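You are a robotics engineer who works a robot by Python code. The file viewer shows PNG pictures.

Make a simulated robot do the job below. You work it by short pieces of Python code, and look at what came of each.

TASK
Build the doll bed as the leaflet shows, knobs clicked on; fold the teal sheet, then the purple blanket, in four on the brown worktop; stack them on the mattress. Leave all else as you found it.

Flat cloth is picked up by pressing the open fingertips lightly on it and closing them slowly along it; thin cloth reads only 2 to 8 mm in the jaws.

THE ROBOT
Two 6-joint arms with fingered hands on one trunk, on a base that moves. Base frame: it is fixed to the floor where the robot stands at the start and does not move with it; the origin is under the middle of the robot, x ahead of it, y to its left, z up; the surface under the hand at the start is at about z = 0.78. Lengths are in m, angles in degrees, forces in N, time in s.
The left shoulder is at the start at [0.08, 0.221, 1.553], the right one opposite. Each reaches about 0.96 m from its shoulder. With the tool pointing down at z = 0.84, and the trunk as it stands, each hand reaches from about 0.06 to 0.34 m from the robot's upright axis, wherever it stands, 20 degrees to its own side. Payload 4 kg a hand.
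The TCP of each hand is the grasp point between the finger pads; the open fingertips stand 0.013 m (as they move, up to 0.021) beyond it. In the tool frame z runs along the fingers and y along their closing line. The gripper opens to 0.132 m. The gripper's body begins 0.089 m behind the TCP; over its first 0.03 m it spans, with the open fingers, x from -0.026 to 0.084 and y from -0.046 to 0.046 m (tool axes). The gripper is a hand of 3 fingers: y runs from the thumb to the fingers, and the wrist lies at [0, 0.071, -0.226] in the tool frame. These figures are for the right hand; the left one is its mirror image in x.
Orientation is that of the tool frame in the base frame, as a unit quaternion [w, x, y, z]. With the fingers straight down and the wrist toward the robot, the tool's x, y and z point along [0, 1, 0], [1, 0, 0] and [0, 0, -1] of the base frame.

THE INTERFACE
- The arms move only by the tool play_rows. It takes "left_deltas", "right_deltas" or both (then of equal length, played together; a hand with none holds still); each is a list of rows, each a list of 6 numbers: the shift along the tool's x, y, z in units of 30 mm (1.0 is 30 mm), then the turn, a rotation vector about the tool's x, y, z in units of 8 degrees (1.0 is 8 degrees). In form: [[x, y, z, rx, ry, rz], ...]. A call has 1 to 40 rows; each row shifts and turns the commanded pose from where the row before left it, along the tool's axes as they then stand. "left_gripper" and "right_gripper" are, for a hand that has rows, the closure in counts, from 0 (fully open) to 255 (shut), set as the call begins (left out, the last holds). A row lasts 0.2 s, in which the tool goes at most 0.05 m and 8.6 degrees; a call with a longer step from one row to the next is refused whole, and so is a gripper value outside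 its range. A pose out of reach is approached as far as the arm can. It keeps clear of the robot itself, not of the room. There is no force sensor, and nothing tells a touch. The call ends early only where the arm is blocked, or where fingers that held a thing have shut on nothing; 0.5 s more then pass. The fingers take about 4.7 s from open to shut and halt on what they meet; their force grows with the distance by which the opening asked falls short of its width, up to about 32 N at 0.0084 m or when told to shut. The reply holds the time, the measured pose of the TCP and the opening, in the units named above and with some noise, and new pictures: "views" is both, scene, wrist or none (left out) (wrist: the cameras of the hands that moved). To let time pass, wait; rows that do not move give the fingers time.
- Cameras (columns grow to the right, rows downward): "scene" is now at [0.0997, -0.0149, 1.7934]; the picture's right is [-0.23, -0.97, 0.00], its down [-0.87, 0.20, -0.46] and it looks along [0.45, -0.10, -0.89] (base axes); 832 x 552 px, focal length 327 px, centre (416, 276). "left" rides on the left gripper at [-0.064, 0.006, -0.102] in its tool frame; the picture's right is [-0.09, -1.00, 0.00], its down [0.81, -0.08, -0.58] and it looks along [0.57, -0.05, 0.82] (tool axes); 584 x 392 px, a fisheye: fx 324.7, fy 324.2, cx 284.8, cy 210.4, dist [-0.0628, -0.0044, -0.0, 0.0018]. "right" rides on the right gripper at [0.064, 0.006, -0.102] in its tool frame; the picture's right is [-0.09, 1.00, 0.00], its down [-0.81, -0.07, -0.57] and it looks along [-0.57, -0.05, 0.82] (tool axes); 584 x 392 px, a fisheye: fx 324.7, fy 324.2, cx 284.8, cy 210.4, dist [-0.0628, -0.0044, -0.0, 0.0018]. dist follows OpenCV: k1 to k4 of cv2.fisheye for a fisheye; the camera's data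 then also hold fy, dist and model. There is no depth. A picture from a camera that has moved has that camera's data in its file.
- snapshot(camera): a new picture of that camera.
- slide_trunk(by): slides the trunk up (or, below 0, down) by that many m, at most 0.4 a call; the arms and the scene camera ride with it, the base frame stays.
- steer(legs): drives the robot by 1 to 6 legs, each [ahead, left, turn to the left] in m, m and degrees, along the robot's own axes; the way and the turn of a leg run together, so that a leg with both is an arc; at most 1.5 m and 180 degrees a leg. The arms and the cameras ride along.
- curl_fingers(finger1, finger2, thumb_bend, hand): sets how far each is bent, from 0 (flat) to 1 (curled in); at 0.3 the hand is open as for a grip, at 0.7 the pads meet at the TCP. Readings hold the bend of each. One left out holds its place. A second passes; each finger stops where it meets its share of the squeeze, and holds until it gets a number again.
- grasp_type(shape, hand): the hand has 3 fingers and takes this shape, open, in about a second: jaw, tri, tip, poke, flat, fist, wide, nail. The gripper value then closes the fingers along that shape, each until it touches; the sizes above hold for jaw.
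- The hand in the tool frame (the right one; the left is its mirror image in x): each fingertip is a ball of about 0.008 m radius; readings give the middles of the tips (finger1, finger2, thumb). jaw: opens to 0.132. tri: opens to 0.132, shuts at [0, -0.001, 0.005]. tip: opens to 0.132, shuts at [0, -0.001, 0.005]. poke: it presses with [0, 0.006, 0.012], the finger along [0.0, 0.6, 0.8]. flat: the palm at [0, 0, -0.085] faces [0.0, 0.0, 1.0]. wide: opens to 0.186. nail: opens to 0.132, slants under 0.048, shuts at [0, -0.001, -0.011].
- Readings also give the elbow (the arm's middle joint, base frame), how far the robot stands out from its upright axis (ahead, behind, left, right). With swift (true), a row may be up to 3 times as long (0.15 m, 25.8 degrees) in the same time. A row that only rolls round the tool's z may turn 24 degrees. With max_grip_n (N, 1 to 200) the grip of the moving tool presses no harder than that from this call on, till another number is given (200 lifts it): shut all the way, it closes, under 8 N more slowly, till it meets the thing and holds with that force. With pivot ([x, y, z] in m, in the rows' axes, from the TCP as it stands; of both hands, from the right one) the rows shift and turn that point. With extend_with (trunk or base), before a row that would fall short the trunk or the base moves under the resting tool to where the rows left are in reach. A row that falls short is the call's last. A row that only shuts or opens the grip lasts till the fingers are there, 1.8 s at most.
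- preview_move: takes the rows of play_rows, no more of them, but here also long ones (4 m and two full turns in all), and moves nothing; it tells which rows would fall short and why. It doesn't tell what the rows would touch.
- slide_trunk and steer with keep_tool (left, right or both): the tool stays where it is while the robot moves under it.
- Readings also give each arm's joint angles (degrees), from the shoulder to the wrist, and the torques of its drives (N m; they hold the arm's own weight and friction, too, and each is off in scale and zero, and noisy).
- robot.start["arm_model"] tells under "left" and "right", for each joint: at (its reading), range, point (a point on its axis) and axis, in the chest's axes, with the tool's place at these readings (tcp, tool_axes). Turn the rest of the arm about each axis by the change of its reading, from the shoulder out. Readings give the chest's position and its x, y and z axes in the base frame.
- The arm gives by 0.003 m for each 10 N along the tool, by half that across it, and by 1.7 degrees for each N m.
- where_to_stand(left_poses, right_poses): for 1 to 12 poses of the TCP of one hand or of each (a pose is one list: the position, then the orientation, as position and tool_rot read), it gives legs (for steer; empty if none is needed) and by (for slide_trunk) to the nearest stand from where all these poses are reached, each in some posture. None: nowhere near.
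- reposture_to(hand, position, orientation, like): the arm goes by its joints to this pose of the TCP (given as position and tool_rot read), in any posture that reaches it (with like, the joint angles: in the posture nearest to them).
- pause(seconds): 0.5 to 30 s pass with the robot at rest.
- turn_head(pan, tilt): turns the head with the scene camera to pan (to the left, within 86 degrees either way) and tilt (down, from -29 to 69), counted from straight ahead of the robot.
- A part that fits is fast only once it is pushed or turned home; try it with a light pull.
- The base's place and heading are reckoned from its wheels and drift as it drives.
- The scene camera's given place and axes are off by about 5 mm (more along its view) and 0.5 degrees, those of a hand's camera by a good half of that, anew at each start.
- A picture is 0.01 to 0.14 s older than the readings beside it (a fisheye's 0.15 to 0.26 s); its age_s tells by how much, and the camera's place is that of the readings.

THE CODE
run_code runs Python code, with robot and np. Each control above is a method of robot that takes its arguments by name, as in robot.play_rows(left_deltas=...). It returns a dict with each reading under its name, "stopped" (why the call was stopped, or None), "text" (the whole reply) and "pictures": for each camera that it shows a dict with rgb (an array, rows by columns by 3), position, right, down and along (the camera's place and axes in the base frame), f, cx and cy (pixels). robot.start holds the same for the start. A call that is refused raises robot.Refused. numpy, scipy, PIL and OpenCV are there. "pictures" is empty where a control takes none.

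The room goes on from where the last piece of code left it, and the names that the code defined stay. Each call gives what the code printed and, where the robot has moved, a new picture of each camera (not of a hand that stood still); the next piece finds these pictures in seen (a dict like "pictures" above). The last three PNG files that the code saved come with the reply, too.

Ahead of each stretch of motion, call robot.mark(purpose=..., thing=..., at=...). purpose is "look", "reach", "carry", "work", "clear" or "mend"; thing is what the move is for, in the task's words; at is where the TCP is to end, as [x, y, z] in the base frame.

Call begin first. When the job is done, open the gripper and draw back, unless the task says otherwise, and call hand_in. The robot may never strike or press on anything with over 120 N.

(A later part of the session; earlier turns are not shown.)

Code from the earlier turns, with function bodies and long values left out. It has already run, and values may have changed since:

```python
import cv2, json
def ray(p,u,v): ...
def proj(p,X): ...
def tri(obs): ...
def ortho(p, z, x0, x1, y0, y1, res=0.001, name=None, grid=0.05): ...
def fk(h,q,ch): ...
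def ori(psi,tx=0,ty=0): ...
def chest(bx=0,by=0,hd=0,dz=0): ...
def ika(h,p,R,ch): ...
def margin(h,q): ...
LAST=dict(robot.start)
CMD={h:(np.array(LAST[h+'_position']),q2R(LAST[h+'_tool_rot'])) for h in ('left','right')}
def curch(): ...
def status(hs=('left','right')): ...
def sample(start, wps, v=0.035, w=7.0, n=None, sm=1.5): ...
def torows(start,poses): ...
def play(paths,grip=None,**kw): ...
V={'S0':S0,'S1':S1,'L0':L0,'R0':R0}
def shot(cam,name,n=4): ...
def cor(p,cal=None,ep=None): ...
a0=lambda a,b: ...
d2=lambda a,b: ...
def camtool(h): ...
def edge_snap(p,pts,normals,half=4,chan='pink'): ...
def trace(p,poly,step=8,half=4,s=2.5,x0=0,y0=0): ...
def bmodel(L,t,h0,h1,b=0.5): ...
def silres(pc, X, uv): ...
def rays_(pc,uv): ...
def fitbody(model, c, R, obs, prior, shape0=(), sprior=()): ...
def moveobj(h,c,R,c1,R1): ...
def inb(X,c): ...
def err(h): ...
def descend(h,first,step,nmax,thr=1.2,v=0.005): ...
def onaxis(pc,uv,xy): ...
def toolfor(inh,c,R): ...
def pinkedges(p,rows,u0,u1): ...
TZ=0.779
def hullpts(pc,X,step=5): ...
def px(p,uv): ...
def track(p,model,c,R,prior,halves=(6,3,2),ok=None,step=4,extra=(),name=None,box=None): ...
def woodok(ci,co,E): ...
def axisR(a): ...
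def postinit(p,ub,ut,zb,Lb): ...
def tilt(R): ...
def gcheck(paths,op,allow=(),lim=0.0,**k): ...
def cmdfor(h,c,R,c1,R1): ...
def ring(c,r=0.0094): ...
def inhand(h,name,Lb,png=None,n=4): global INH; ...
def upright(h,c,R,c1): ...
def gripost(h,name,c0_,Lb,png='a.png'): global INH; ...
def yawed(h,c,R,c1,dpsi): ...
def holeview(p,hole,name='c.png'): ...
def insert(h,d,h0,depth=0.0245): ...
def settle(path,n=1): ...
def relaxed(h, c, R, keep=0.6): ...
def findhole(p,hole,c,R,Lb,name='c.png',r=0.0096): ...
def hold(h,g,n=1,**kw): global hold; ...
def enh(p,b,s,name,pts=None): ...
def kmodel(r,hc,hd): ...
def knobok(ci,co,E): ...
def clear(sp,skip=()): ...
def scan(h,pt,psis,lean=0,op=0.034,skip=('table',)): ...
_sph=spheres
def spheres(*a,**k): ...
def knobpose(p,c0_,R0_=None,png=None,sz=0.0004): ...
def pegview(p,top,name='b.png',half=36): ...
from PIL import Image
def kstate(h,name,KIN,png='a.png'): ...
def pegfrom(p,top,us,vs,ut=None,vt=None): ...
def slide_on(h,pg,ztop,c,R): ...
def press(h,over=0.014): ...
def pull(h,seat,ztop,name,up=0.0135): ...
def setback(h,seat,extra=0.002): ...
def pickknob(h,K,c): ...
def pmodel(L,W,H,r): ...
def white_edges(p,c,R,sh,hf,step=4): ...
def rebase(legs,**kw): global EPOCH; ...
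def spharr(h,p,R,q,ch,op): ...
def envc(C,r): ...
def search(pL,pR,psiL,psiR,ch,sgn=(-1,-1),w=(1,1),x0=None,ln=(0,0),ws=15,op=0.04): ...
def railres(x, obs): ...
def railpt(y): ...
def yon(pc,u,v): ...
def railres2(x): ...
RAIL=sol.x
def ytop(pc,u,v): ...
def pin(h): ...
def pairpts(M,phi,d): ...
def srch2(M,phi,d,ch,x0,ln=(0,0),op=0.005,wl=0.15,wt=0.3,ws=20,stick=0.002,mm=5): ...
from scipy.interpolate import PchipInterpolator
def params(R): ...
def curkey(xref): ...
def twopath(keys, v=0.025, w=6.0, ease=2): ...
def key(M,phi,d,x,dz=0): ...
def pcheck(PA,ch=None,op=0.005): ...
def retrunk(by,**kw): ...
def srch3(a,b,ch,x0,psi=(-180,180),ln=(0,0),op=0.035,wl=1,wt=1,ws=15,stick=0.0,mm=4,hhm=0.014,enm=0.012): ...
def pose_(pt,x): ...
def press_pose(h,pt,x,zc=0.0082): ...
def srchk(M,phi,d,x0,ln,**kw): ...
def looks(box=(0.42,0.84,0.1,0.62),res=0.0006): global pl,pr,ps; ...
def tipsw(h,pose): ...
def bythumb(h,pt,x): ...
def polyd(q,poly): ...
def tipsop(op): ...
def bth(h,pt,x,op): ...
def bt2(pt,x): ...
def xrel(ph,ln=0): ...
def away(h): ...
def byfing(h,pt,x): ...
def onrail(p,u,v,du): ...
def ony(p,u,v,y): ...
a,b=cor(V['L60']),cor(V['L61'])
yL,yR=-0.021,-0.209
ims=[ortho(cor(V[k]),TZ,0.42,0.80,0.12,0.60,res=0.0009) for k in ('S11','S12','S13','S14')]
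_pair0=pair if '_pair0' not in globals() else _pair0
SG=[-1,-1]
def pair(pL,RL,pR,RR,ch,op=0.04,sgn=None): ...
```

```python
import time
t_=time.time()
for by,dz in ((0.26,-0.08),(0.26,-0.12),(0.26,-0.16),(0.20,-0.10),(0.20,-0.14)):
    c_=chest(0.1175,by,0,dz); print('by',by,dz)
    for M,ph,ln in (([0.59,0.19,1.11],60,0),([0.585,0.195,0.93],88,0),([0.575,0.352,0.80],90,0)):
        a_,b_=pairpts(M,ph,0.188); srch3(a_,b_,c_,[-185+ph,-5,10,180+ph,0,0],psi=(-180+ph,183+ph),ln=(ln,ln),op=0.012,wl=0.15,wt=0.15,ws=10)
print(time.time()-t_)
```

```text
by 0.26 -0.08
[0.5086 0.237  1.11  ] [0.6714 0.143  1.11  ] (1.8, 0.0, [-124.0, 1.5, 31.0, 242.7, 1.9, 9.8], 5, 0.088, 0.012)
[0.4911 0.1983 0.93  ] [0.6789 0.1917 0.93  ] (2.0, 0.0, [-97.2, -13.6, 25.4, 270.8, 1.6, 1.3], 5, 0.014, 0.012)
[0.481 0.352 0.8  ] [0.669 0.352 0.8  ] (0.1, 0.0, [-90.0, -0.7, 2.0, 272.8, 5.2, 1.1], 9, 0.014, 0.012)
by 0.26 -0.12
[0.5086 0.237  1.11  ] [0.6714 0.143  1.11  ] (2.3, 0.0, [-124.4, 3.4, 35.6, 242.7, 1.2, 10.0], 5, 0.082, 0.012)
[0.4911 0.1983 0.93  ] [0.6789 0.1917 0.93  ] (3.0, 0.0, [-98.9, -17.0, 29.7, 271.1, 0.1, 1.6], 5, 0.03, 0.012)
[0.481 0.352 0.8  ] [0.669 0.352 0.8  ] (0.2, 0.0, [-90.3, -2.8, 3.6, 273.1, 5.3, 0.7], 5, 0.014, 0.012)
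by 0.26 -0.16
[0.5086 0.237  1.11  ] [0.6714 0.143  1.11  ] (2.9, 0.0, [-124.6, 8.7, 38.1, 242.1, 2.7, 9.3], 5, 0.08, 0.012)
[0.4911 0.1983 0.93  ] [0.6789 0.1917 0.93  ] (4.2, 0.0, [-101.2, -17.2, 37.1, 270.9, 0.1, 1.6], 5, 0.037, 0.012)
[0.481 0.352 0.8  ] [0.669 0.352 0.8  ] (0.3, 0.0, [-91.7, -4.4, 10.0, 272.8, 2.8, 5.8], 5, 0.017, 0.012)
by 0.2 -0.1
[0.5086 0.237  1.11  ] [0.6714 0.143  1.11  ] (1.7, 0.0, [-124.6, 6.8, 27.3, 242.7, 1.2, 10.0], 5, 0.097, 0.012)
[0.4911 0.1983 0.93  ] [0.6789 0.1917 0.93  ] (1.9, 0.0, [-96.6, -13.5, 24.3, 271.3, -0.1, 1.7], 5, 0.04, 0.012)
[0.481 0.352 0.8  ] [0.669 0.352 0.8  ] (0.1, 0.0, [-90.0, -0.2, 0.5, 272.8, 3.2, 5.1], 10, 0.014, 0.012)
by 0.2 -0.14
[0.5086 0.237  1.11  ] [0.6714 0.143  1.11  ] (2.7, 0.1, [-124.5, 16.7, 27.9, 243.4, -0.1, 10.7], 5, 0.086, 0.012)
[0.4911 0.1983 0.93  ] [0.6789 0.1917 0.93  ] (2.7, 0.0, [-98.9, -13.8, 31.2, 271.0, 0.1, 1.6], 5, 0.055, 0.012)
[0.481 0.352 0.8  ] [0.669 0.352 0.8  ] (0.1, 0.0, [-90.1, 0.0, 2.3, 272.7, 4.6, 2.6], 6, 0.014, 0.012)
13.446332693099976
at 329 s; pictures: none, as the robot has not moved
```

```python
c_=chest(0.1175,0.2585,0,-0.07); DP=0.186
KEYS=[]; x=np.array([-180,15,0,183,15,0.])
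for M,ph,ln in (([0.70,-0.115,1.26],0,(15,15)),([0.63,-0.06,1.22],10,(5,8)),([0.59,0.07,1.16],38,(-10,0)),([0.585,0.185,1.10],66,(-20,0)),([0.583,0.20,1.0],84,(-25,0)),([0.58,0.205,0.93],90,(-25,0)),([0.578,0.265,0.86],90,(-22,0)),([0.575,0.352,0.803],90,(-12,-5))):
    a_,b_=pairpts(M,ph,DP); dph=ph-(KEYS[-1][3] if KEYS else 0)
    ENVSKIP={'purple'}
    x=srch3(a_,b_,c_,x+[dph,0,0,dph,0,0],psi=(-180+ph,183+ph),ln=ln,op=0.012,wl=0.03,wt=0.8,ws=9,stick=0.0005,hhm=0.016,enm=0.014); KEYS.append(key(M,ph,DP,x))
ENVSKIP=set()
```

```text
[ 0.7   -0.022  1.26 ] [ 0.7   -0.208  1.26 ] (0.0, 0.0, [-180.0, 15.0, 0.0, 183.0, 15.0, 0.0], 11, 0.076, 0.05)
[0.6139 0.0316 1.22  ] [ 0.6461 -0.1516  1.22  ] (0.0, 0.0, [-170.0, 8.8, -0.0, 193.0, 10.6, 0.0], 10, 0.072, 0.074)
[0.5327 0.1433 1.16  ] [ 0.6473 -0.0033  1.16  ] (1.5, 0.0, [-146.1, 22.8, 5.1, 221.0, 4.0, -0.0], 5, 0.044, 0.048)
[0.5    0.2228 1.1   ] [0.67   0.1472 1.1   ] (8.9, 0.1, [-129.9, 25.7, 19.3, 246.6, 18.7, 6.9], 4, 0.05, 0.014)
[0.4905 0.2097 1.    ] [0.6755 0.1903 1.    ] (3.2, 0.0, [-96.5, -40.9, 7.1, 266.6, 8.7, 0.8], 5, 0.114, 0.014)
[0.487 0.205 0.93 ] [0.673 0.205 0.93 ] (0.1, 0.0, [-90.1, -31.9, 0.5, 272.9, 3.7, 0.8], 5, 0.071, 0.014)
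[0.485 0.265 0.86 ] [0.671 0.265 0.86 ] (0.0, 0.0, [-90.0, -25.7, 0.0, 273.0, 1.4, 0.0], 13, 0.06, 0.043)
[0.482 0.352 0.803] [0.668 0.352 0.803] (0.2, 0.0, [-90.0, -17.1, 0.0, 272.9, 6.3, 0.3], 20, 0.069, 0.014)
at 329 s; pictures: none, as the robot has not moved
```

```python
KEYS=[]; x=np.array([-180,15,0,183,15,0.])
for M,ph,ln in (([0.70,-0.115,1.26],0,(15,15)),([0.63,-0.05,1.21],3,(10,12)),([0.585,0.12,1.13],12,(0,8)),([0.575,0.245,1.09],28,(-8,5)),([0.575,0.25,1.01],50,(-20,5)),([0.578,0.225,0.965],72,(-28,5)),([0.58,0.205,0.935],90,(-30,4))):
    a_,b_=pairpts(M,ph,DP); dph=ph-(KEYS[-1][3] if KEYS else 0)
    ENVSKIP={'purple'}
    x0=x+[dph,0,0,dph,0,0]; x0[1]=ln[0]; x0[2]=0
    x=srch3(a_,b_,c_,x0,psi=(-180+ph,183+ph),ln=ln,op=0.012,wl=0.03,wt=0.8,ws=9,stick=0.0005,hhm=0.016,enm=0.014); KEYS.append(key(M,ph,DP,x))
    for h,pt,xx in (('left',a_,x[:3]),('right',b_,x[3:])):
        qs,d=ika(h,*pose_(pt,xx),c_); print('     ',h,np.round(min(qs,key=lambda q:q[5])))
ENVSKIP=set()
```

```text
[ 0.7   -0.022  1.26 ] [ 0.7   -0.208  1.26 ] (0.0, 0.0, [-180.0, 15.0, 0.0, 183.0, 15.0, 0.0], 11, 0.076, 0.05)
      left [ -53.   54.    0.   71.  -41.  -86. -139.]
      right [ 34.  34.   0. 114.  30. -98. 161.]
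[0.6251 0.0429 1.21  ] [ 0.6349 -0.1429  1.21  ] (0.0, 0.0, [-177.0, 10.0, -0.0, 186.0, 13.1, 0.0], 11, 0.081, 0.082)
      left [ -54.   40.    0.   93.  -40.  -98. -141.]
      right [  32.   20.    0.  129.   30. -101.  161.]
[0.5657 0.211  1.13  ] [0.6043 0.029  1.13  ] (0.0, 0.0, [-168.0, 0.0, -0.0, 195.0, 9.9, -0.0], 6, 0.084, 0.088)
      left [ -44.   18.    0.  119.  -34. -108. -143.]
      right [  7.   2.   0. 137.  17. -91. 166.]
[0.5313 0.3271 1.09  ] [0.6187 0.1629 1.09  ] (0.0, 0.0, [-152.3, -3.5, 0.6, 211.0, 6.8, -0.0], 5, 0.087, 0.076)
      left [ -32.    4.    0.  130.  -33. -110. -138.]
      right [-12.   4.   0. 127.  14. -86. 166.]
[0.5038 0.3098 1.01  ] [0.6462 0.1902 1.01  ] (0.2, 0.0, [-131.4, -14.8, 4.2, 233.0, 5.7, -0.0], 5, 0.113, 0.063)
      left [ -30.   -3.    0.  123.  -26. -110. -110.]
      right [-11.   6.   0. 110.  29. -80. 142.]
[0.4896 0.2537 0.965 ] [0.6664 0.1963 0.965 ] (0.1, 0.0, [-108.2, -34.9, 2.1, 255.0, 5.3, -0.0], 5, 0.131, 0.036)
      left [ -27.   -4.    0.  115.   -6. -110.  -82.]
      right [ -9.  11.   0.  95.  41. -86. 119.]
[0.487 0.205 0.935] [0.673 0.205 0.935] (0.0, 0.0, [-90.1, -33.0, 0.3, 272.7, 5.7, 1.0], 5, 0.081, 0.014)
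      left [ -36.   -3.    0.  109.   -6. -110.  -56.]
      right [ -9.  16.   0.  84.  45. -92. 101.]
at 329 s; pictures: none, as the robot has not moved
```

```python
print(LAST['left_joint angles'],LAST['right_joint angles'])
def fakecam(h,pose):
    p=V['l_now' if h=='left' else 'r_now']; t0,R0=p['tool']; Q=pose[1]@R0.T
    o=dict(p); o.update(position=pose[0]+Q@(p['position']-t0),right=Q@p['right'],down=Q@p['down'],along=Q@p['along']); return o
for pos,x in (([0.64,0.03,1.17],(-175,15,0)),([0.65,0.0,1.19],(-175,18,0)),([0.66,-0.01,1.21],(-175,18,0)),([0.66,0.02,1.21],(-175,18,0))):
    c=fakecam('left',(np.array(pos),ori(*x))); print(pos,np.round(c['position'],3),np.round(proj(c,np.array([[0.742,0.002,1.048],[0.757,0.002,1.065],[0.75,0.002,1.2]]))).tolist())
```

```text
[8.0, -18.0, 0.0, 132.8, -12.8, -66.1, -165.6] [-54.9, 0.3, 0.0, 118.9, -31.1, -73.4, -136.4]
[0.64, 0.03, 1.17] [0.604 0.093 1.266] [[355.0, 148.0], [380.0, 159.0], [479.0, 276.0]]
[0.65, 0.0, 1.19] [0.609 0.062 1.284] [[334.0, 104.0], [358.0, 112.0], [468.0, 204.0]]
[0.66, -0.01, 1.21] [0.619 0.052 1.304] [[316.0, 85.0], [340.0, 93.0], [441.0, 167.0]]
[0.66, 0.02, 1.21] [0.619 0.082 1.304] [[309.0, 116.0], [332.0, 124.0], [421.0, 213.0]]
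at 329 s; pictures: none, as the robot has not moved
```

```python
DZ=0.13
cu=curch(); c1=(cu[0]+[0,0,DZ],cu[1])
def q_of(h,pose,ch_,sg):
    qs,d=ika(h,pose[0],pose[1],ch_); q=min(qs,key=lambda q:q[5]).copy()
    if sg<0 and q[6]>90: q[6]-=360
    if sg>0 and q[6]<-90: q[6]+=360
    return q
sR=(CMD['right'][0]+[0,0,DZ],CMD['right'][1]); sL=(CMD['left'][0]+[0,0,DZ],CMD['left'][1])
eR=(np.array([0.665,-0.215,1.215]),ori(185,16,0)); eL=(np.array([0.65,0.0,1.19]),ori(-178,18,0))
q0=q_of('right',sR,c1,-1); q1=q_of('right',eR,c1,1); print(np.round(q0),np.round(q1))
def jpath(h,qk,tk,N,ch_):
    F=PchipInterpolator(tk,np.array(qk)); e=3; sp=np.minimum(1,np.minimum(np.arange(1,N+1),np.arange(N,0,-1))/e); ts=np.cumsum(sp)/sp.sum(); Q=F(ts); return [fk(h,q,ch_)[:2] for q in Q],Q
def clr(PR_,QR_,PL_,ch_,opR=0.046,opL=0.04,sgL=-1):
    out=[]
    for a,q,b in zip(PR_,QR_,PL_):
        A=spharr('right',a[0],a[1],q,ch_,opR); ql=q_of('left',b,ch_,sgL); B=spharr('left',b[0],b[1],ql,ch_,opL)
        out.append([min(margin('right',q),margin('left',ql)),(np.linalg.norm(A[0][:,None]-B[0][None],axis=2)-A[1][:,None]-B[1][None]).min(),envc(A[0],A[1]),envc(B[0],B[1]),(A[0][:,2]-A[1]).min()])
    return np.array(out)
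N=24
qm=(q0+q1)/2+np.array([14,-8,0,12,0,-18,0]); 
PR,QR=jpath('right',[q0,qm,q1],[0,.5,1],N,c1)
PL=[sL]*2+sample(sL,[(np.array([0.56,0.30,1.13]),ori(-168,14,0)),eL],n=N-2,sm=3)
o=clr(PR,QR,PL,c1,opR=0.08)
for p_,q,r_ in zip(PR,QR,o): print(np.round(p_[0],3),np.round(p_[1][:,2],2),np.round(q),np.round(r_,3))
print(np.abs(np.array(torows(sR,PR))).max(0))
```

```text
[ -55.    1.    0.  118.  -31.  -73. -137.] [ 38.  25.   0. 118.  35. -95. 156.]
[0.527 0.379 1.043] [ 0.19  0.22 -0.96] [ -52.    1.    0.  119.  -30.  -74. -132.] [5.718 0.088 0.093 0.081 1.017]
[0.542 0.366 1.051] [ 0.17  0.32 -0.93] [ -48.    1.    0.  120.  -28.  -77. -123.] [5.718 0.107 0.078 0.081 1.027]
[0.567 0.346 1.065] [ 0.19  0.45 -0.87] [ -42.    1.    0.  122.  -25.  -81. -110.] [6.643 0.131 0.059 0.081 1.039]
[0.594 0.322 1.083] [ 0.26  0.55 -0.79] [-35.   1.   0. 124. -22. -85. -97.] [8.818 0.14  0.044 0.081 1.039]
[0.623 0.293 1.102] [ 0.37  0.61 -0.7 ] [-29.   1.   0. 125. -19. -89. -84.] [11.818  0.158  0.049  0.08   1.04 ]
[0.651 0.258 1.121] [ 0.51  0.62 -0.6 ] [-23.   2.   0. 126. -16. -92. -70.] [10.48   0.169  0.039  0.08   1.04 ]
[0.677 0.218 1.14 ] [ 0.65  0.57 -0.51] [-18.   2.   0. 127. -13. -95. -57.] [9.612 0.183 0.043 0.082 1.04 ]
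[0.698 0.172 1.156] [ 0.77  0.47 -0.43] [-12.   3.   0. 128. -10. -97. -44.] [9.225 0.187 0.013 0.081 1.041]
[0.714 0.124 1.17 ] [ 0.87  0.33 -0.37] [ -7.   3.   0. 129.  -7. -99. -30.] [ 9.325  0.19  -0.004  0.08   1.041]
[0.724 0.074 1.181] [ 0.93  0.17 -0.32] [  -3.    4.    0.  129.   -4. -101.  -17.] [9.908 0.188 0.003 0.08  1.042]
[0.728 0.025 1.189] [ 0.95 -0.   -0.3 ] [   2.    4.    0.  130.   -1. -102.   -4.] [10.96   0.183  0.008  0.079  1.043]
[ 0.727 -0.021  1.194] [ 0.94 -0.17 -0.3 ] [   6.    5.    0.  130.    2. -102.    9.] [12.792  0.176  0.001  0.077  1.044]
[ 0.721 -0.064  1.196] [ 0.89 -0.33 -0.32] [   9.    6.    0.  130.    5. -102.   23.] [13.048  0.167  0.004  0.078  1.045]
[ 0.711 -0.104  1.196] [ 0.81 -0.45 -0.37] [  13.    7.    0.  129.    8. -102.   36.] [13.085  0.158  0.009  0.087  1.046]
[ 0.699 -0.138  1.194] [ 0.71 -0.55 -0.43] [  17.    8.    0.  129.   11. -102.   49.] [13.187  0.149  0.016  0.101  1.048]
[ 0.686 -0.167  1.191] [ 0.61 -0.61 -0.52] [  20.   10.    0.  128.   14. -102.   63.] [13.385  0.139  0.022  0.093  1.051]
[ 0.673 -0.19   1.187] [ 0.5  -0.62 -0.61] [  23.   12.    0.  127.   17. -101.   76.] [13.711  0.13   0.028  0.086  1.054]
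[ 0.662 -0.206  1.185] [ 0.4  -0.59 -0.7 ] [  26.   14.    0.  126.   20. -101.   89.] [14.198  0.121  0.032  0.079  1.058]
[ 0.654 -0.217  1.184] [ 0.32 -0.52 -0.79] [  29.   16.    0.  125.   23. -100.  103.] [14.877  0.111  0.034  0.073  1.063]
[ 0.65  -0.222  1.185] [ 0.27 -0.42 -0.87] [ 32.  18.   0. 123.  26. -99. 116.] [15.781  0.102  0.032  0.065  1.069]
[ 0.651 -0.223  1.19 ] [ 0.24 -0.29 -0.93] [ 34.  20.   0. 122.  29. -98. 129.] [16.942  0.092  0.027  0.058  1.075]
[ 0.656 -0.22   1.2  ] [ 0.25 -0.14 -0.96] [ 36.  23.   0. 120.  32. -97. 142.] [18.392  0.087  0.023  0.042  1.083]
[ 0.661 -0.217  1.209] [ 0.26 -0.03 -0.96] [ 37.  24.   0. 118.  34. -95. 151.] [19.535  0.084  0.017  0.036  1.089]
[ 0.665 -0.215  1.215] [ 0.27  0.02 -0.96] [ 38.  25.   0. 118.  35. -95. 156.] [16.274  0.084  0.017  0.035  1.091]
[1.6336 1.2218 0.8078 0.3561 1.2872 2.2066]
at 329 s; pictures: none, as the robot has not moved
```

```python
eR=(np.array([0.66,-0.212,1.225]),ori(185,16,0)); q1=q_of('right',eR,c1,1)
qm=np.array([5,-10,0,133,2,-103,10.])
PR,QR=jpath('right',[q0,qm,q1],[0,.5,1],N,c1); PR[-1]=eR
o=clr(PR,QR,PL,c1,opR=0.07)
for p_,q,r_ in zip(PR,QR,o): print(np.round(p_[0],3),np.round(q),np.round(r_,3))
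print(np.abs(np.array(torows(sR,PR))).max(0))
```

```text
[0.522 0.373 1.036] [ -52.   -0.    0.  119.  -30.  -75. -132.] [5.718 0.091 0.1   0.081 1.013]
[0.528 0.351 1.032] [ -48.   -2.    0.  121.  -28.  -77. -123.] [5.718 0.115 0.093 0.081 1.011]
[0.537 0.322 1.032] [ -42.   -4.    0.  123.  -25.  -82. -110.] [6.643 0.145 0.092 0.081 1.016]
[0.551 0.295 1.037] [-36.  -6.   0. 125. -22. -85. -97.] [8.818 0.161 0.105 0.081 1.016]
[0.567 0.266 1.045] [-30.  -7.   0. 127. -19. -89. -83.] [11.818  0.17   0.117  0.08   1.018]
[0.585 0.234 1.055] [-24.  -8.   0. 128. -16. -93. -70.] [10.48   0.178  0.098  0.08   1.022]
[0.603 0.199 1.065] [-18.  -9.   0. 130. -13. -95. -57.] [9.612 0.184 0.098 0.082 1.027]
[0.619 0.16  1.074] [-13.  -9.   0. 131. -10. -98. -43.] [9.225 0.184 0.1   0.081 1.032]
[0.63  0.118 1.082] [  -8.  -10.    0.  132.   -7. -100.  -30.] [9.325 0.183 0.099 0.08  1.036]
[0.636 0.075 1.087] [  -3.  -10.    0.  132.   -4. -102.  -17.] [9.908 0.18  0.084 0.08  1.038]
[0.637 0.033 1.089] [   1.  -10.    0.  133.   -1. -103.   -3.] [10.96   0.176  0.056  0.079  1.038]
[ 0.633 -0.007  1.088] [   5.  -10.    0.  133.    2. -103.   10.] [12.     0.17   0.058  0.077  1.038]
[ 0.626 -0.044  1.087] [   9.  -10.    0.  133.    5. -103.   23.] [12.005  0.163  0.068  0.078  1.038]
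[ 0.618 -0.078  1.087] [  13.   -8.    0.  133.    8. -103.   37.] [12.039  0.155  0.081  0.087  1.037]
[ 0.61  -0.107  1.088] [  16.   -7.    0.  132.   11. -103.   50.] [12.132  0.146  0.097  0.101  1.037]
[ 0.604 -0.133  1.091] [  20.   -4.    0.  131.   14. -103.   63.] [12.312  0.138  0.099  0.093  1.037]
[ 0.6   -0.154  1.097] [  23.   -1.    0.  130.   17. -102.   77.] [12.609  0.13   0.094  0.086  1.038]
[ 0.6   -0.172  1.105] [  26.    2.    0.  129.   20. -102.   90.] [13.052  0.12   0.092  0.079  1.041]
[ 0.603 -0.185  1.118] [  29.    6.    0.  127.   23. -101.  103.] [13.671  0.11   0.087  0.073  1.045]
[ 0.612 -0.196  1.135] [  32.   11.    0.  126.   26. -101.  117.] [14.494  0.099  0.07   0.065  1.053]
[ 0.624 -0.203  1.158] [ 34.  16.   0. 124.  29. -99. 130.] [15.551  0.089  0.053  0.058  1.063]
[ 0.641 -0.209  1.188] [ 36.  21.   0. 122.  32. -98. 143.] [16.871  0.084  0.038  0.042  1.076]
[ 0.653 -0.211  1.212] [ 37.  24.   0. 120.  34. -97. 152.] [17.911  0.081  0.03   0.036  1.087]
[ 0.66  -0.212  1.225] [ 38.  26.   0. 119.  35. -97. 157.] [15.177  0.081  0.03   0.035  1.093]
[1.3528 1.0125 0.7966 0.5129 1.2157 2.2574]
at 329 s; pictures: none, as the robot has not moved
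```

```python
robot.mark(purpose='reach',thing='purple blanket',at=[float(v) for v in railpt(yR)])
retrunk(DZ)
print(CMD['right'][0]-sR[0],CMD['left'][0]-sL[0])
play({'left':settle(PL),'right':settle(PR)},grip={'left':165,'right':165},swift=True)
status()
ps=shot('scene','s_p1'); pl=shot('left','l_p1',6); pr=shot('right','r_p1',6)
enh(pl,(280,60,520,300),4,'a.png'); enh(pr,(60,20,340,300),3.5,'b.png')
```

```text
None [0.1211, 0.2598, 1.4824]
[ 0.0002  0.0001 -0.0011] [ 0.0003  0.0002 -0.0012]
t 337.2 stopped None chest [0.1229, 0.2557, 1.4824]
  left [ 0.6502 -0.0057  1.1838] err mm [ 0.2 -5.7 -6.2] rot err [ 0.72  0.11 -0.33] open 0.0451 q [-57.5, 40.5, 0.0, 82.8, -47.1, -86.0, -134.4] tq [-0.77, 23.76, 0.16, 6.87, -0.32, 0.49, -0.09]
  right [ 0.6584 -0.2162  1.2241] err mm [-1.6 -4.2 -0.9] rot err [ 0.12  0.23 -0.07] open 0.046 q [38.8, 25.7, 0.0, 120.4, 35.3, -97.6, 157.1] tq [0.5, 15.99, 0.16, 4.33, 0.26, 0.9, -0.13]
at 337 s; pictures: scene, right, left, a.png, b.png
```

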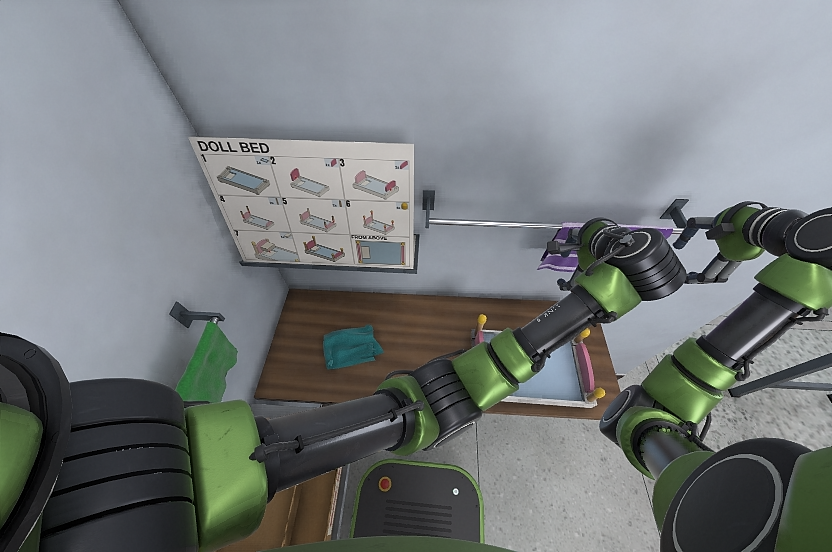

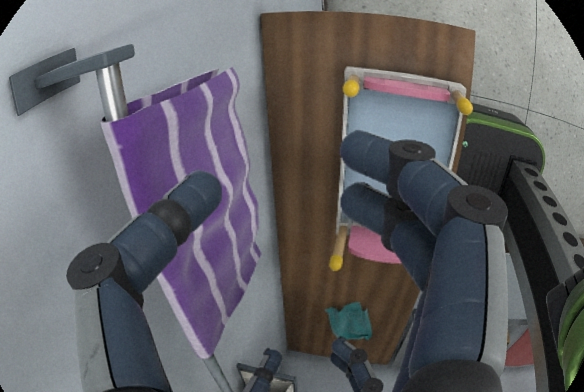

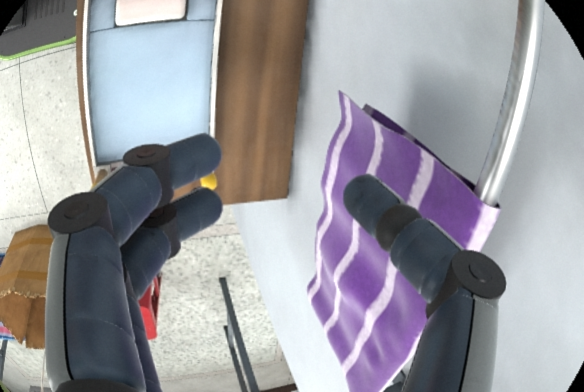

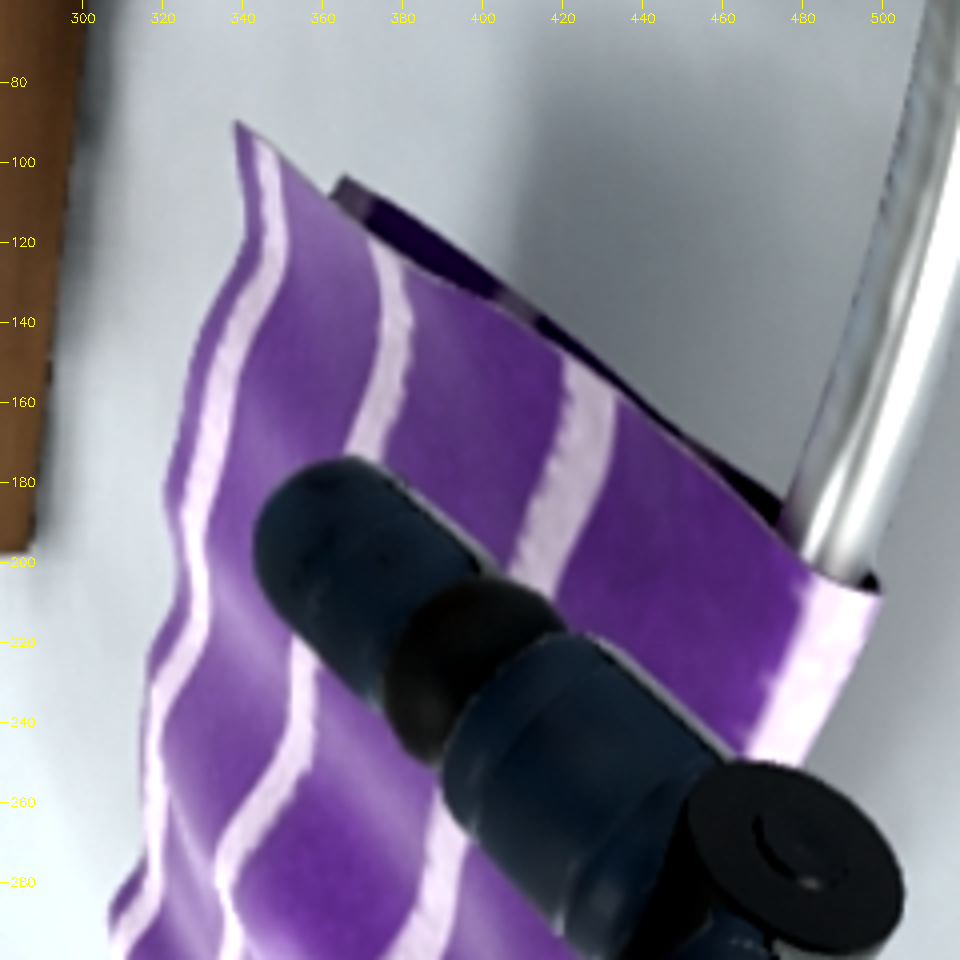

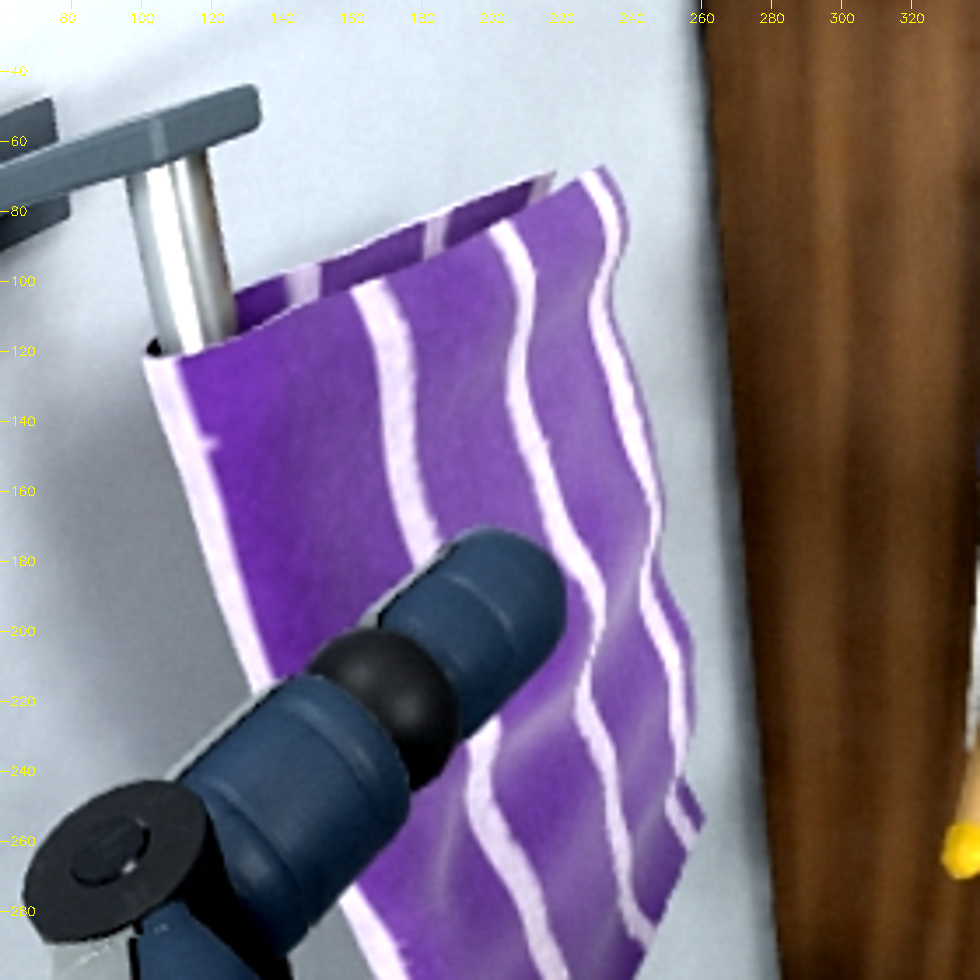

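```python
cl=cor(pl); cr=cor(pr); c0=cor(V['s_purple0'])
print('front L',tri([(cl,338,89),(c0,555,236)])); print('back L',tri([(cl,365,103),(c0,559.3,224.5)]))
print('f1',tri([(cl,427,153),(c0,577.5,197.5)])); print('f2',tri([(cl,376,121),(c0,568.5,216.5)])); print('b2',tri([(cl,409,134),(c0,569.5,205)]))
print('front R',tri([(cr,232,67),(c0,667,235)]), tri([(cr,232,67),(c0,663,237)]))
for nm,uv,du in [('fR',(232,67),-0.008),('bR',(218,68.5),0.008),('f1',(165,100.5),-0.008),('b1',(147,95.5),0.008),('f2',(203,83),-0.008),('b2',(184.5,81),0.008),('topR',(101,121),0.0)]:
    print(nm,np.round(onrail(cr,*uv,du),4),np.round(ony(cr,*uv,-0.233),4))
for nm,uv in [('stripe front edge',(481,204)),('sil',(499.5,208)),('rail front',(476,190)),('rail back',(495,195))]:
    X=ony(cl,*uv,0.0005); print(nm,np.round(X,4),np.round(X-railpt(X[1]),4))
    d=ray(cl,*uv); o=cl['position']-railpt(0.0); dd=np.array([d[0]-RAIL[2]*d[1],d[2]]); oo=np.array([o[0]-RAIL[2]*o[1],o[2]]); dd/=np.linalg.norm(dd); print('   miss',round(float(np.cross(dd,oo)),4),'view angle from top',np.round(np.degrees(np.arctan2(dd[0],-dd[1]))))
for nm,uv in [('stripe front edge',(110.5,121)),('sil',(101,123)),('stripe front edge',(128,180)),('sil',(118,180))]:
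    d=ray(cr,*uv); o=cr['position']-railpt(0.0); dd=np.array([d[0]-RAIL[2]*d[1],d[2]]); oo=np.array([o[0]-RAIL[2]*o[1],o[2]]); dd/=np.linalg.norm(dd); print(nm,'   miss',round(float(np.cross(dd,oo)),4),'view angle from top',np.round(np.degrees(np.arctan2(dd[0],-dd[1]))))
```

```text
front L (array([0.7378, 0.0068, 1.0511]), [array([-1.2,  1.1]), array([-0.5, -0.3])])
back L (array([0.7494, 0.0038, 1.0755]), [array([-0.9,  0.7]), array([-0.3, -0.3])])
f1 (array([0.713 , 0.0139, 1.1839]), [array([-1.1,  0. ]), array([-0.1, -0.3])])
f2 (array([0.7302, 0.004 , 1.1192]), [array([-1.4,  1.2]), array([-0.5, -0.4])])
b2 (array([0.7493, 0.0025, 1.1319]), [array([ 0., -0.]), array([0., 0.])])
front R (array([ 0.7497, -0.2306,  1.0642]), [array([ 0.1, -0.1]), array([-0., -0.])]) (array([ 0.7535, -0.2289,  1.0544]), [array([ 0.9, -0.4]), array([-0.2, -0.4])])
fR [ 0.7497 -0.2306  1.0646] [ 0.7441 -0.233   1.0764]
bR [ 0.7656 -0.2286  1.0605] [ 0.7547 -0.233   1.0815]
f1 [ 0.7497 -0.2318  1.1654] [ 0.7468 -0.233   1.1691]
b1 [ 0.7658 -0.235   1.163 ] [ 0.7714 -0.233   1.1566]
f2 [ 0.7496 -0.2294  1.1168] [ 0.7416 -0.233   1.1304]
b2 [ 0.7657 -0.2316  1.117 ] [ 0.762  -0.233   1.1225]
topR [ 0.7579 -0.2383  1.2135] [ 0.7732 -0.233   1.2006]
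stripe front edge [0.7377 0.0005 1.2063] [-0.0121  0.      0.0068]
   miss -0.0 view angle from top 61.0
sil [0.7492 0.0005 1.2111] [-0.0006  0.      0.0116]
   miss 0.0102 view angle from top 64.0
rail front [0.747  0.0005 1.1949] [-0.0028  0.     -0.0047]
   miss -0.0054 view angle from top 59.0
rail back [0.759  0.0005 1.2006] [0.0092 0.     0.001 ]
   miss 0.0051 view angle from top 63.0
stripe front edge    miss 0.0053 view angle from top 49.0
sil    miss 0.011 view angle from top 50.0
stripe front edge    miss 0.0047 view angle from top 48.0
sil    miss 0.0107 view angle from top 50.0
at 337 s; pictures: none, as the robot has not moved
```

```python
yL,yR=-0.0228,-0.2125
xrl,xrr=(-178,35,0),(182,20,0)
def railpose(y,x,back=0.0015):
    R_=ori(*x); return (railpt(y)-R_@(np.array([0,0,0.0045])+[0,0,back]),R_)
ch=curch(); SG[:]=[-1,1]; ENVSKIP={'purple','rail'}
eo={h:np.array(err(h)[0])/1000 for h in CMD}; print(eo)
def off(p,h): return (p[0]-eo[h],p[1])
PA={'left':sample(CMD['left'],[off(railpose(yL,xrl,0.075),'left'),off(railpose(yL,xrl,0.03),'left')],n=8),
    'right':sample(CMD['right'],[off(railpose(yR,xrr,0.075),'right'),off(railpose(yR,xrr,0.03),'right')],n=8)}
r=pcheck(PA,ch,op=0.046); print(pair(*railpose(yL,xrl),*railpose(yR,xrr),ch,op=0.046))
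def raild(h,P):
    o=[]
    for p_ in P:
        S=_sph(h,p_[0]+eo[h],p_[1],None,ch,0.046); o.append(min(np.hypot(s[0][0]-railpt(s[0][1])[0],max(s[0][2]-RAIL[1],0))-s[1]-0.0105 for s in S))
    return np.round(o,3)
print(raild('left',PA['left']),raild('right',PA['right']))
if r[:,0].min()>3 and r[:,1].min()>0.01 and r[:,2].min()>0.005 and min(raild('left',PA['left']).min(),raild('right',PA['right']).min())>0.006:
    play({h:settle(PA[h],2) for h in PA}); status()
    pl=shot('left','l_p2',6); pr=shot('right','r_p2',6)
    for h,c,y in (('left',cor(pl),yL),('right',cor(pr),yR)):
        pts=np.array([railpt(yy) for yy in np.arange(-0.27,0.06,0.01)]); enh(c,(140,0,460,392),2.8,h[0]+'.png',pts=proj(c,pts))
        t,R=camtool(h); print(h,'rail in tool',np.round(R.T@(railpt(y)-t)*1000,1))
```

```text
{'left': array([ 0.0008, -0.0039, -0.0072]), 'right': array([-0.0006, -0.0048, -0.0017])}
8 rows; margin 10.4 @4, hand-hand 0.046 @7, room 0.033 @7
(np.float64(15.005559551351894), np.float64(0.04262252016641983), np.float64(0.02439002518633927))
[0.043 0.036 0.035 0.044 0.054 0.047 0.03  0.025] [0.05  0.044 0.044 0.051 0.056 0.045 0.03  0.025]
t 339.4 stopped None chest [0.1232, 0.2556, 1.4824]
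  left [ 0.7297 -0.0262  1.2283] err mm [-0.4 -6.6 -6.8] rot err [ 0.69  0.19 -0.17] open 0.0451 q [-56.3, 45.6, 0.0, 72.6, -60.3, -71.1, -128.1] tq [-0.02, 25.31, 0.84, 6.88, -0.6, 0.67, -0.11]
  right [ 0.7437 -0.2122  1.2331] err mm [-2.2 -4.1 -0.6] rot err [ 0.13  0.21 -0.41] open 0.046 q [32.3, 31.2, 0.0, 109.9, 29.1, -86.6, 159.4] tq [0.21, 18.79, -0.61, 4.31, 0.34, 1.07, -0.18]
left rail in tool [-0.4 -0.9 34.4]
right rail in tool [ 0.2 -0.6 34.8]
at 339 s; pictures: scene, right, left, l.png, r.png
```

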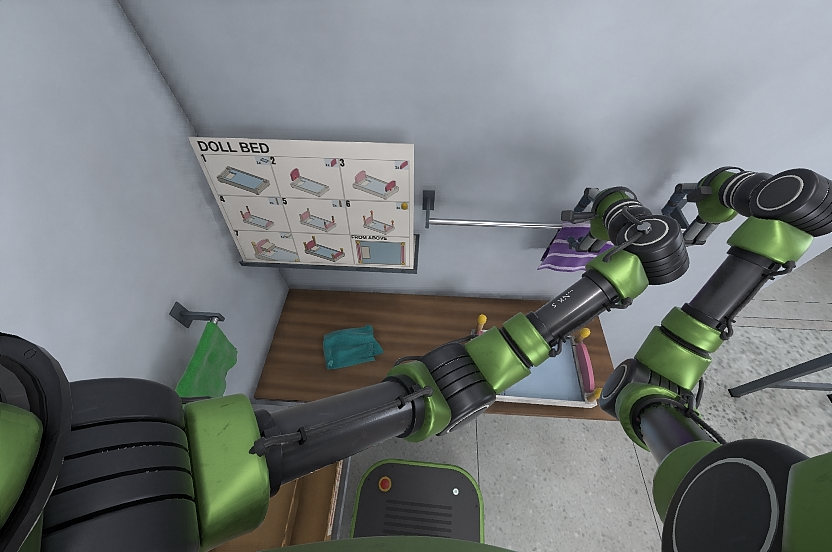

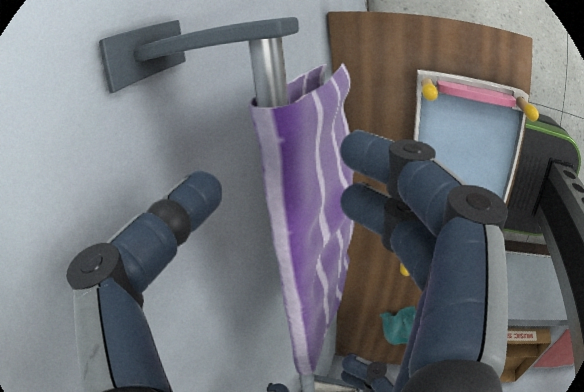

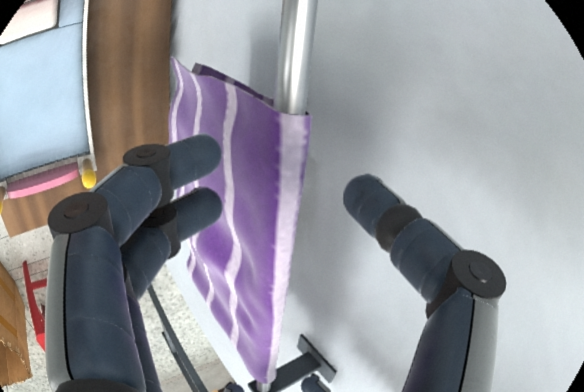

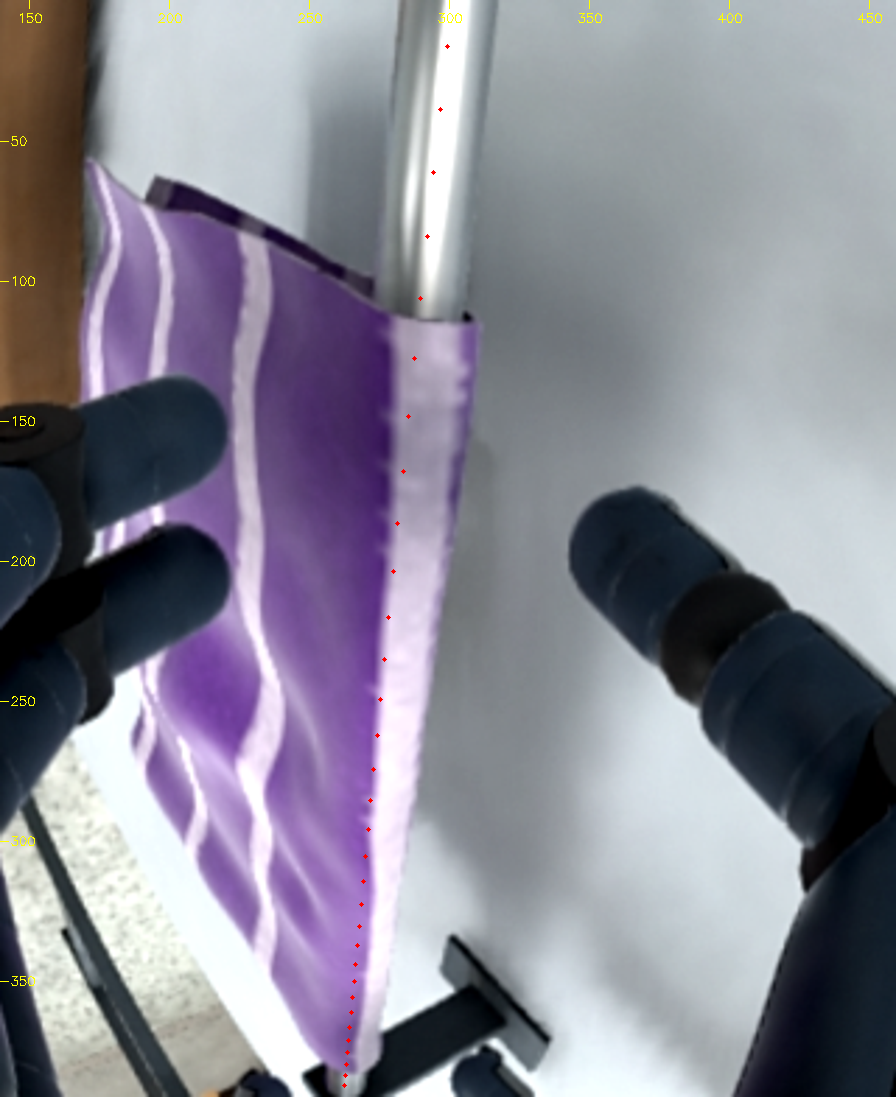

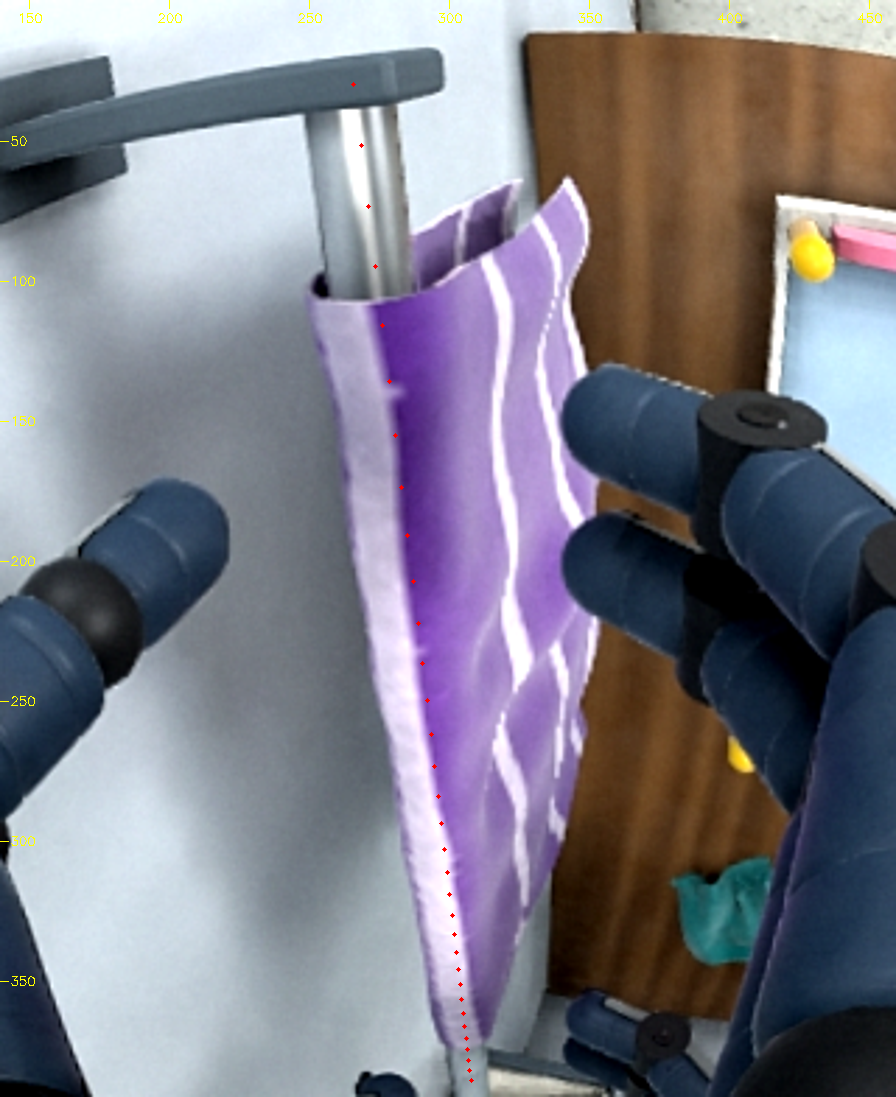

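```python
a,b=cor(V['l_p1']),cor(V['l_p2']); c,d=cor(V['r_p1']),cor(V['r_p2'])
print('fL',tri([(a,338,89),(b,171,56)])); print('bL',tri([(a,365,103),(b,195,63)]))
print('fR',tri([(c,232,67),(d,342,63)])); print('bR',tri([(c,218,68.5),(d,325.5,64)]))
print('stripeL',tri([(a,481,204),(b,279,112)])); print('stripeR',tri([(c,110.5,121),(d,272,107)]))
print(railpt(0),railpt(-0.236))
```

```text
fL (array([0.7431, 0.0056, 1.0428]), [array([-0.3,  0.5]), array([ 0.2, -0.5])])
bL (array([0.7569, 0.0011, 1.0653]), [array([-0.4,  0.8]), array([ 0.3, -0.8])])
fR (array([ 0.7538, -0.2295,  1.0559]), [array([-0.1, -0.7]), array([0.1, 0.7])])
bR (array([ 0.7683, -0.228 ,  1.0554]), [array([-0. , -0.4]), array([0. , 0.5])])
stripeL (array([ 0.7409, -0.0008,  1.2046]), [array([ 0.2, -0.2]), array([-0.1,  0.3])])
stripeR (array([ 0.7553, -0.2368,  1.2089]), [array([-0.1, -0.9]), array([0.1, 1.1])])
[0.7499 0.     1.1996] [ 0.7578 -0.236   1.1996]
at 339 s; pictures: none, as the robot has not moved
```

```python
xrl,xrr=(-178,43,0),(182,15,0)
eo={h:np.array(err(h)[0])/1000 for h in CMD}
PA={'left':sample(CMD['left'],[off(railpose(yL,xrl,0.0015),'left')],n=4),'right':sample(CMD['right'],[off(railpose(yR,xrr,0.0015),'right')],n=4)}
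r=pcheck(PA,ch,op=0.046)
assert r[:,0].min()>3 and r[:,1].min()>0.01 and r[:,2].min()>0.005
play({h:settle(PA[h],1) for h in PA})
for h,y in (('left',yL),('right',yR)):
    t,R=camtool(h); print(h,'rail in tool',np.round(R.T@(railpt(y)-t)*1000,1))
robot.mark(purpose='carry',thing='purple blanket',at=[0.668,0.352,0.805])
hold(['left','right'],255,7,max_grip_n=6); print(LAST['left_opening'],LAST['right_opening'])
p1=shot('left','l_p3'); p2=shot('right','r_p3')
Image.fromarray(np.hstack([p1['rgb'][20:330,140:440],p2['rgb'][20:330,140:440]])).resize((1200,620),Image.BICUBIC).save('a.png')
```

```text
4 rows; margin 12.9 @0, hand-hand 0.022 @3, room 0.017 @3
left rail in tool [0.3 0.1 5.6]
right rail in tool [ 0.4 -0.5  6.4]
0.0099 0.0078
at 345 s; pictures: scene, right, left, a.png
```

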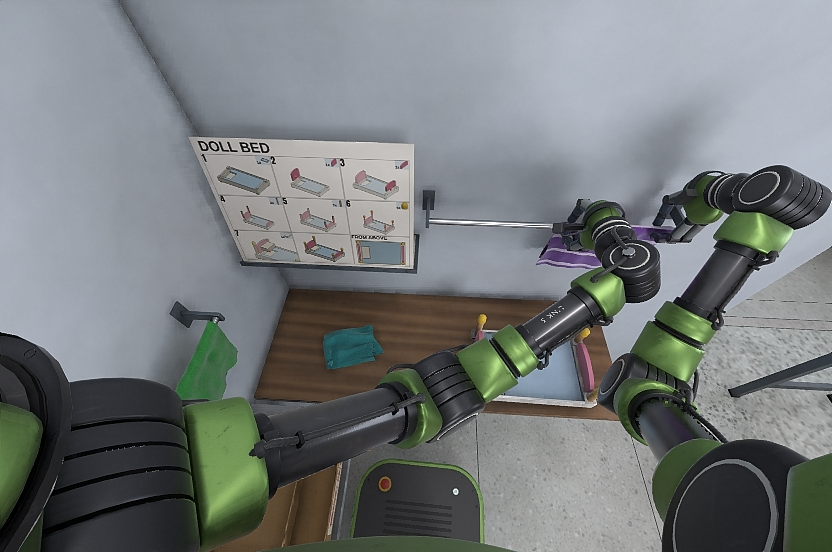

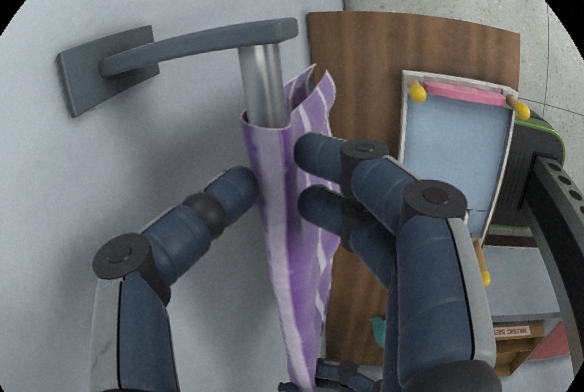

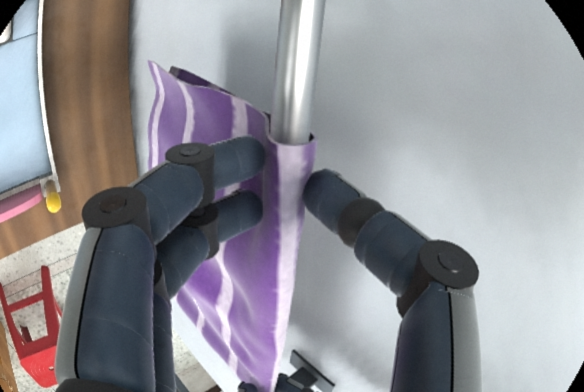

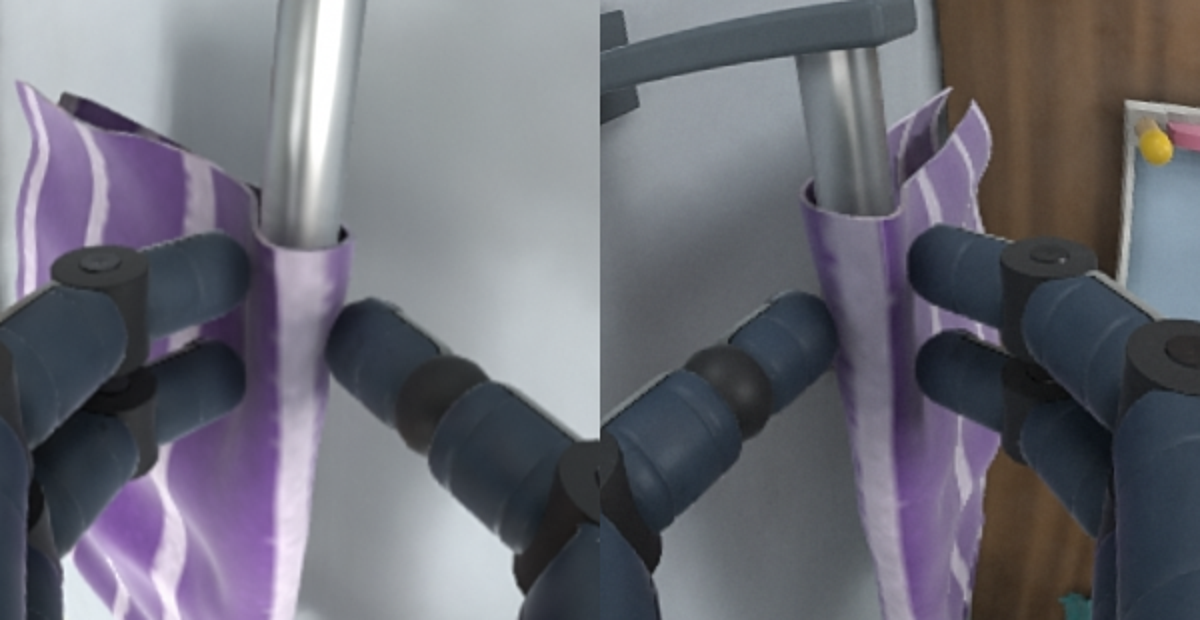

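```python
P={h:[(CMD[h][0]-CMD[h][1][:,2]*0.003*i,CMD[h][1]) for i in range(1,10)] for h in CMD}
play({h:settle(P[h],2) for h in P}); status()
p1=shot('left','l_p4'); p2=shot('right','r_p4')
Image.fromarray(np.hstack([p1['rgb'][20:330,140:440],p2['rgb'][20:330,140:440]])).resize((1200,620),Image.BICUBIC).save('a.png')
print(pin('left'),pin('right'))
```

```text
t 347.3 stopped None chest [0.1234, 0.2556, 1.4824]
  left [ 0.7274 -0.0252  1.2248] err mm [-0.4 -6.3 -6.6] rot err [ 0.42  0.55 -0.44] open 0.0034 q [-57.8, 41.6, 0.0, 74.7, -68.4, -66.7, -123.1] tq [-0.91, 25.47, 0.11, 6.58, -0.54, 0.61, -0.03]
  right [ 0.747  -0.2119  1.2328] err mm [-2.7 -3.7 -0.2] rot err [ 0.19 -0.03 -0.34] open 0.005 q [31.1, 34.1, 0.0, 106.8, 26.4, -90.4, 160.1] tq [0.46, 19.17, -0.9, 4.01, 0.22, 0.92, -0.08]
[ 0.7309 -0.023   1.2208] [ 0.7491 -0.2124  1.2279]
at 348 s; pictures: scene, right, left, a.png
```

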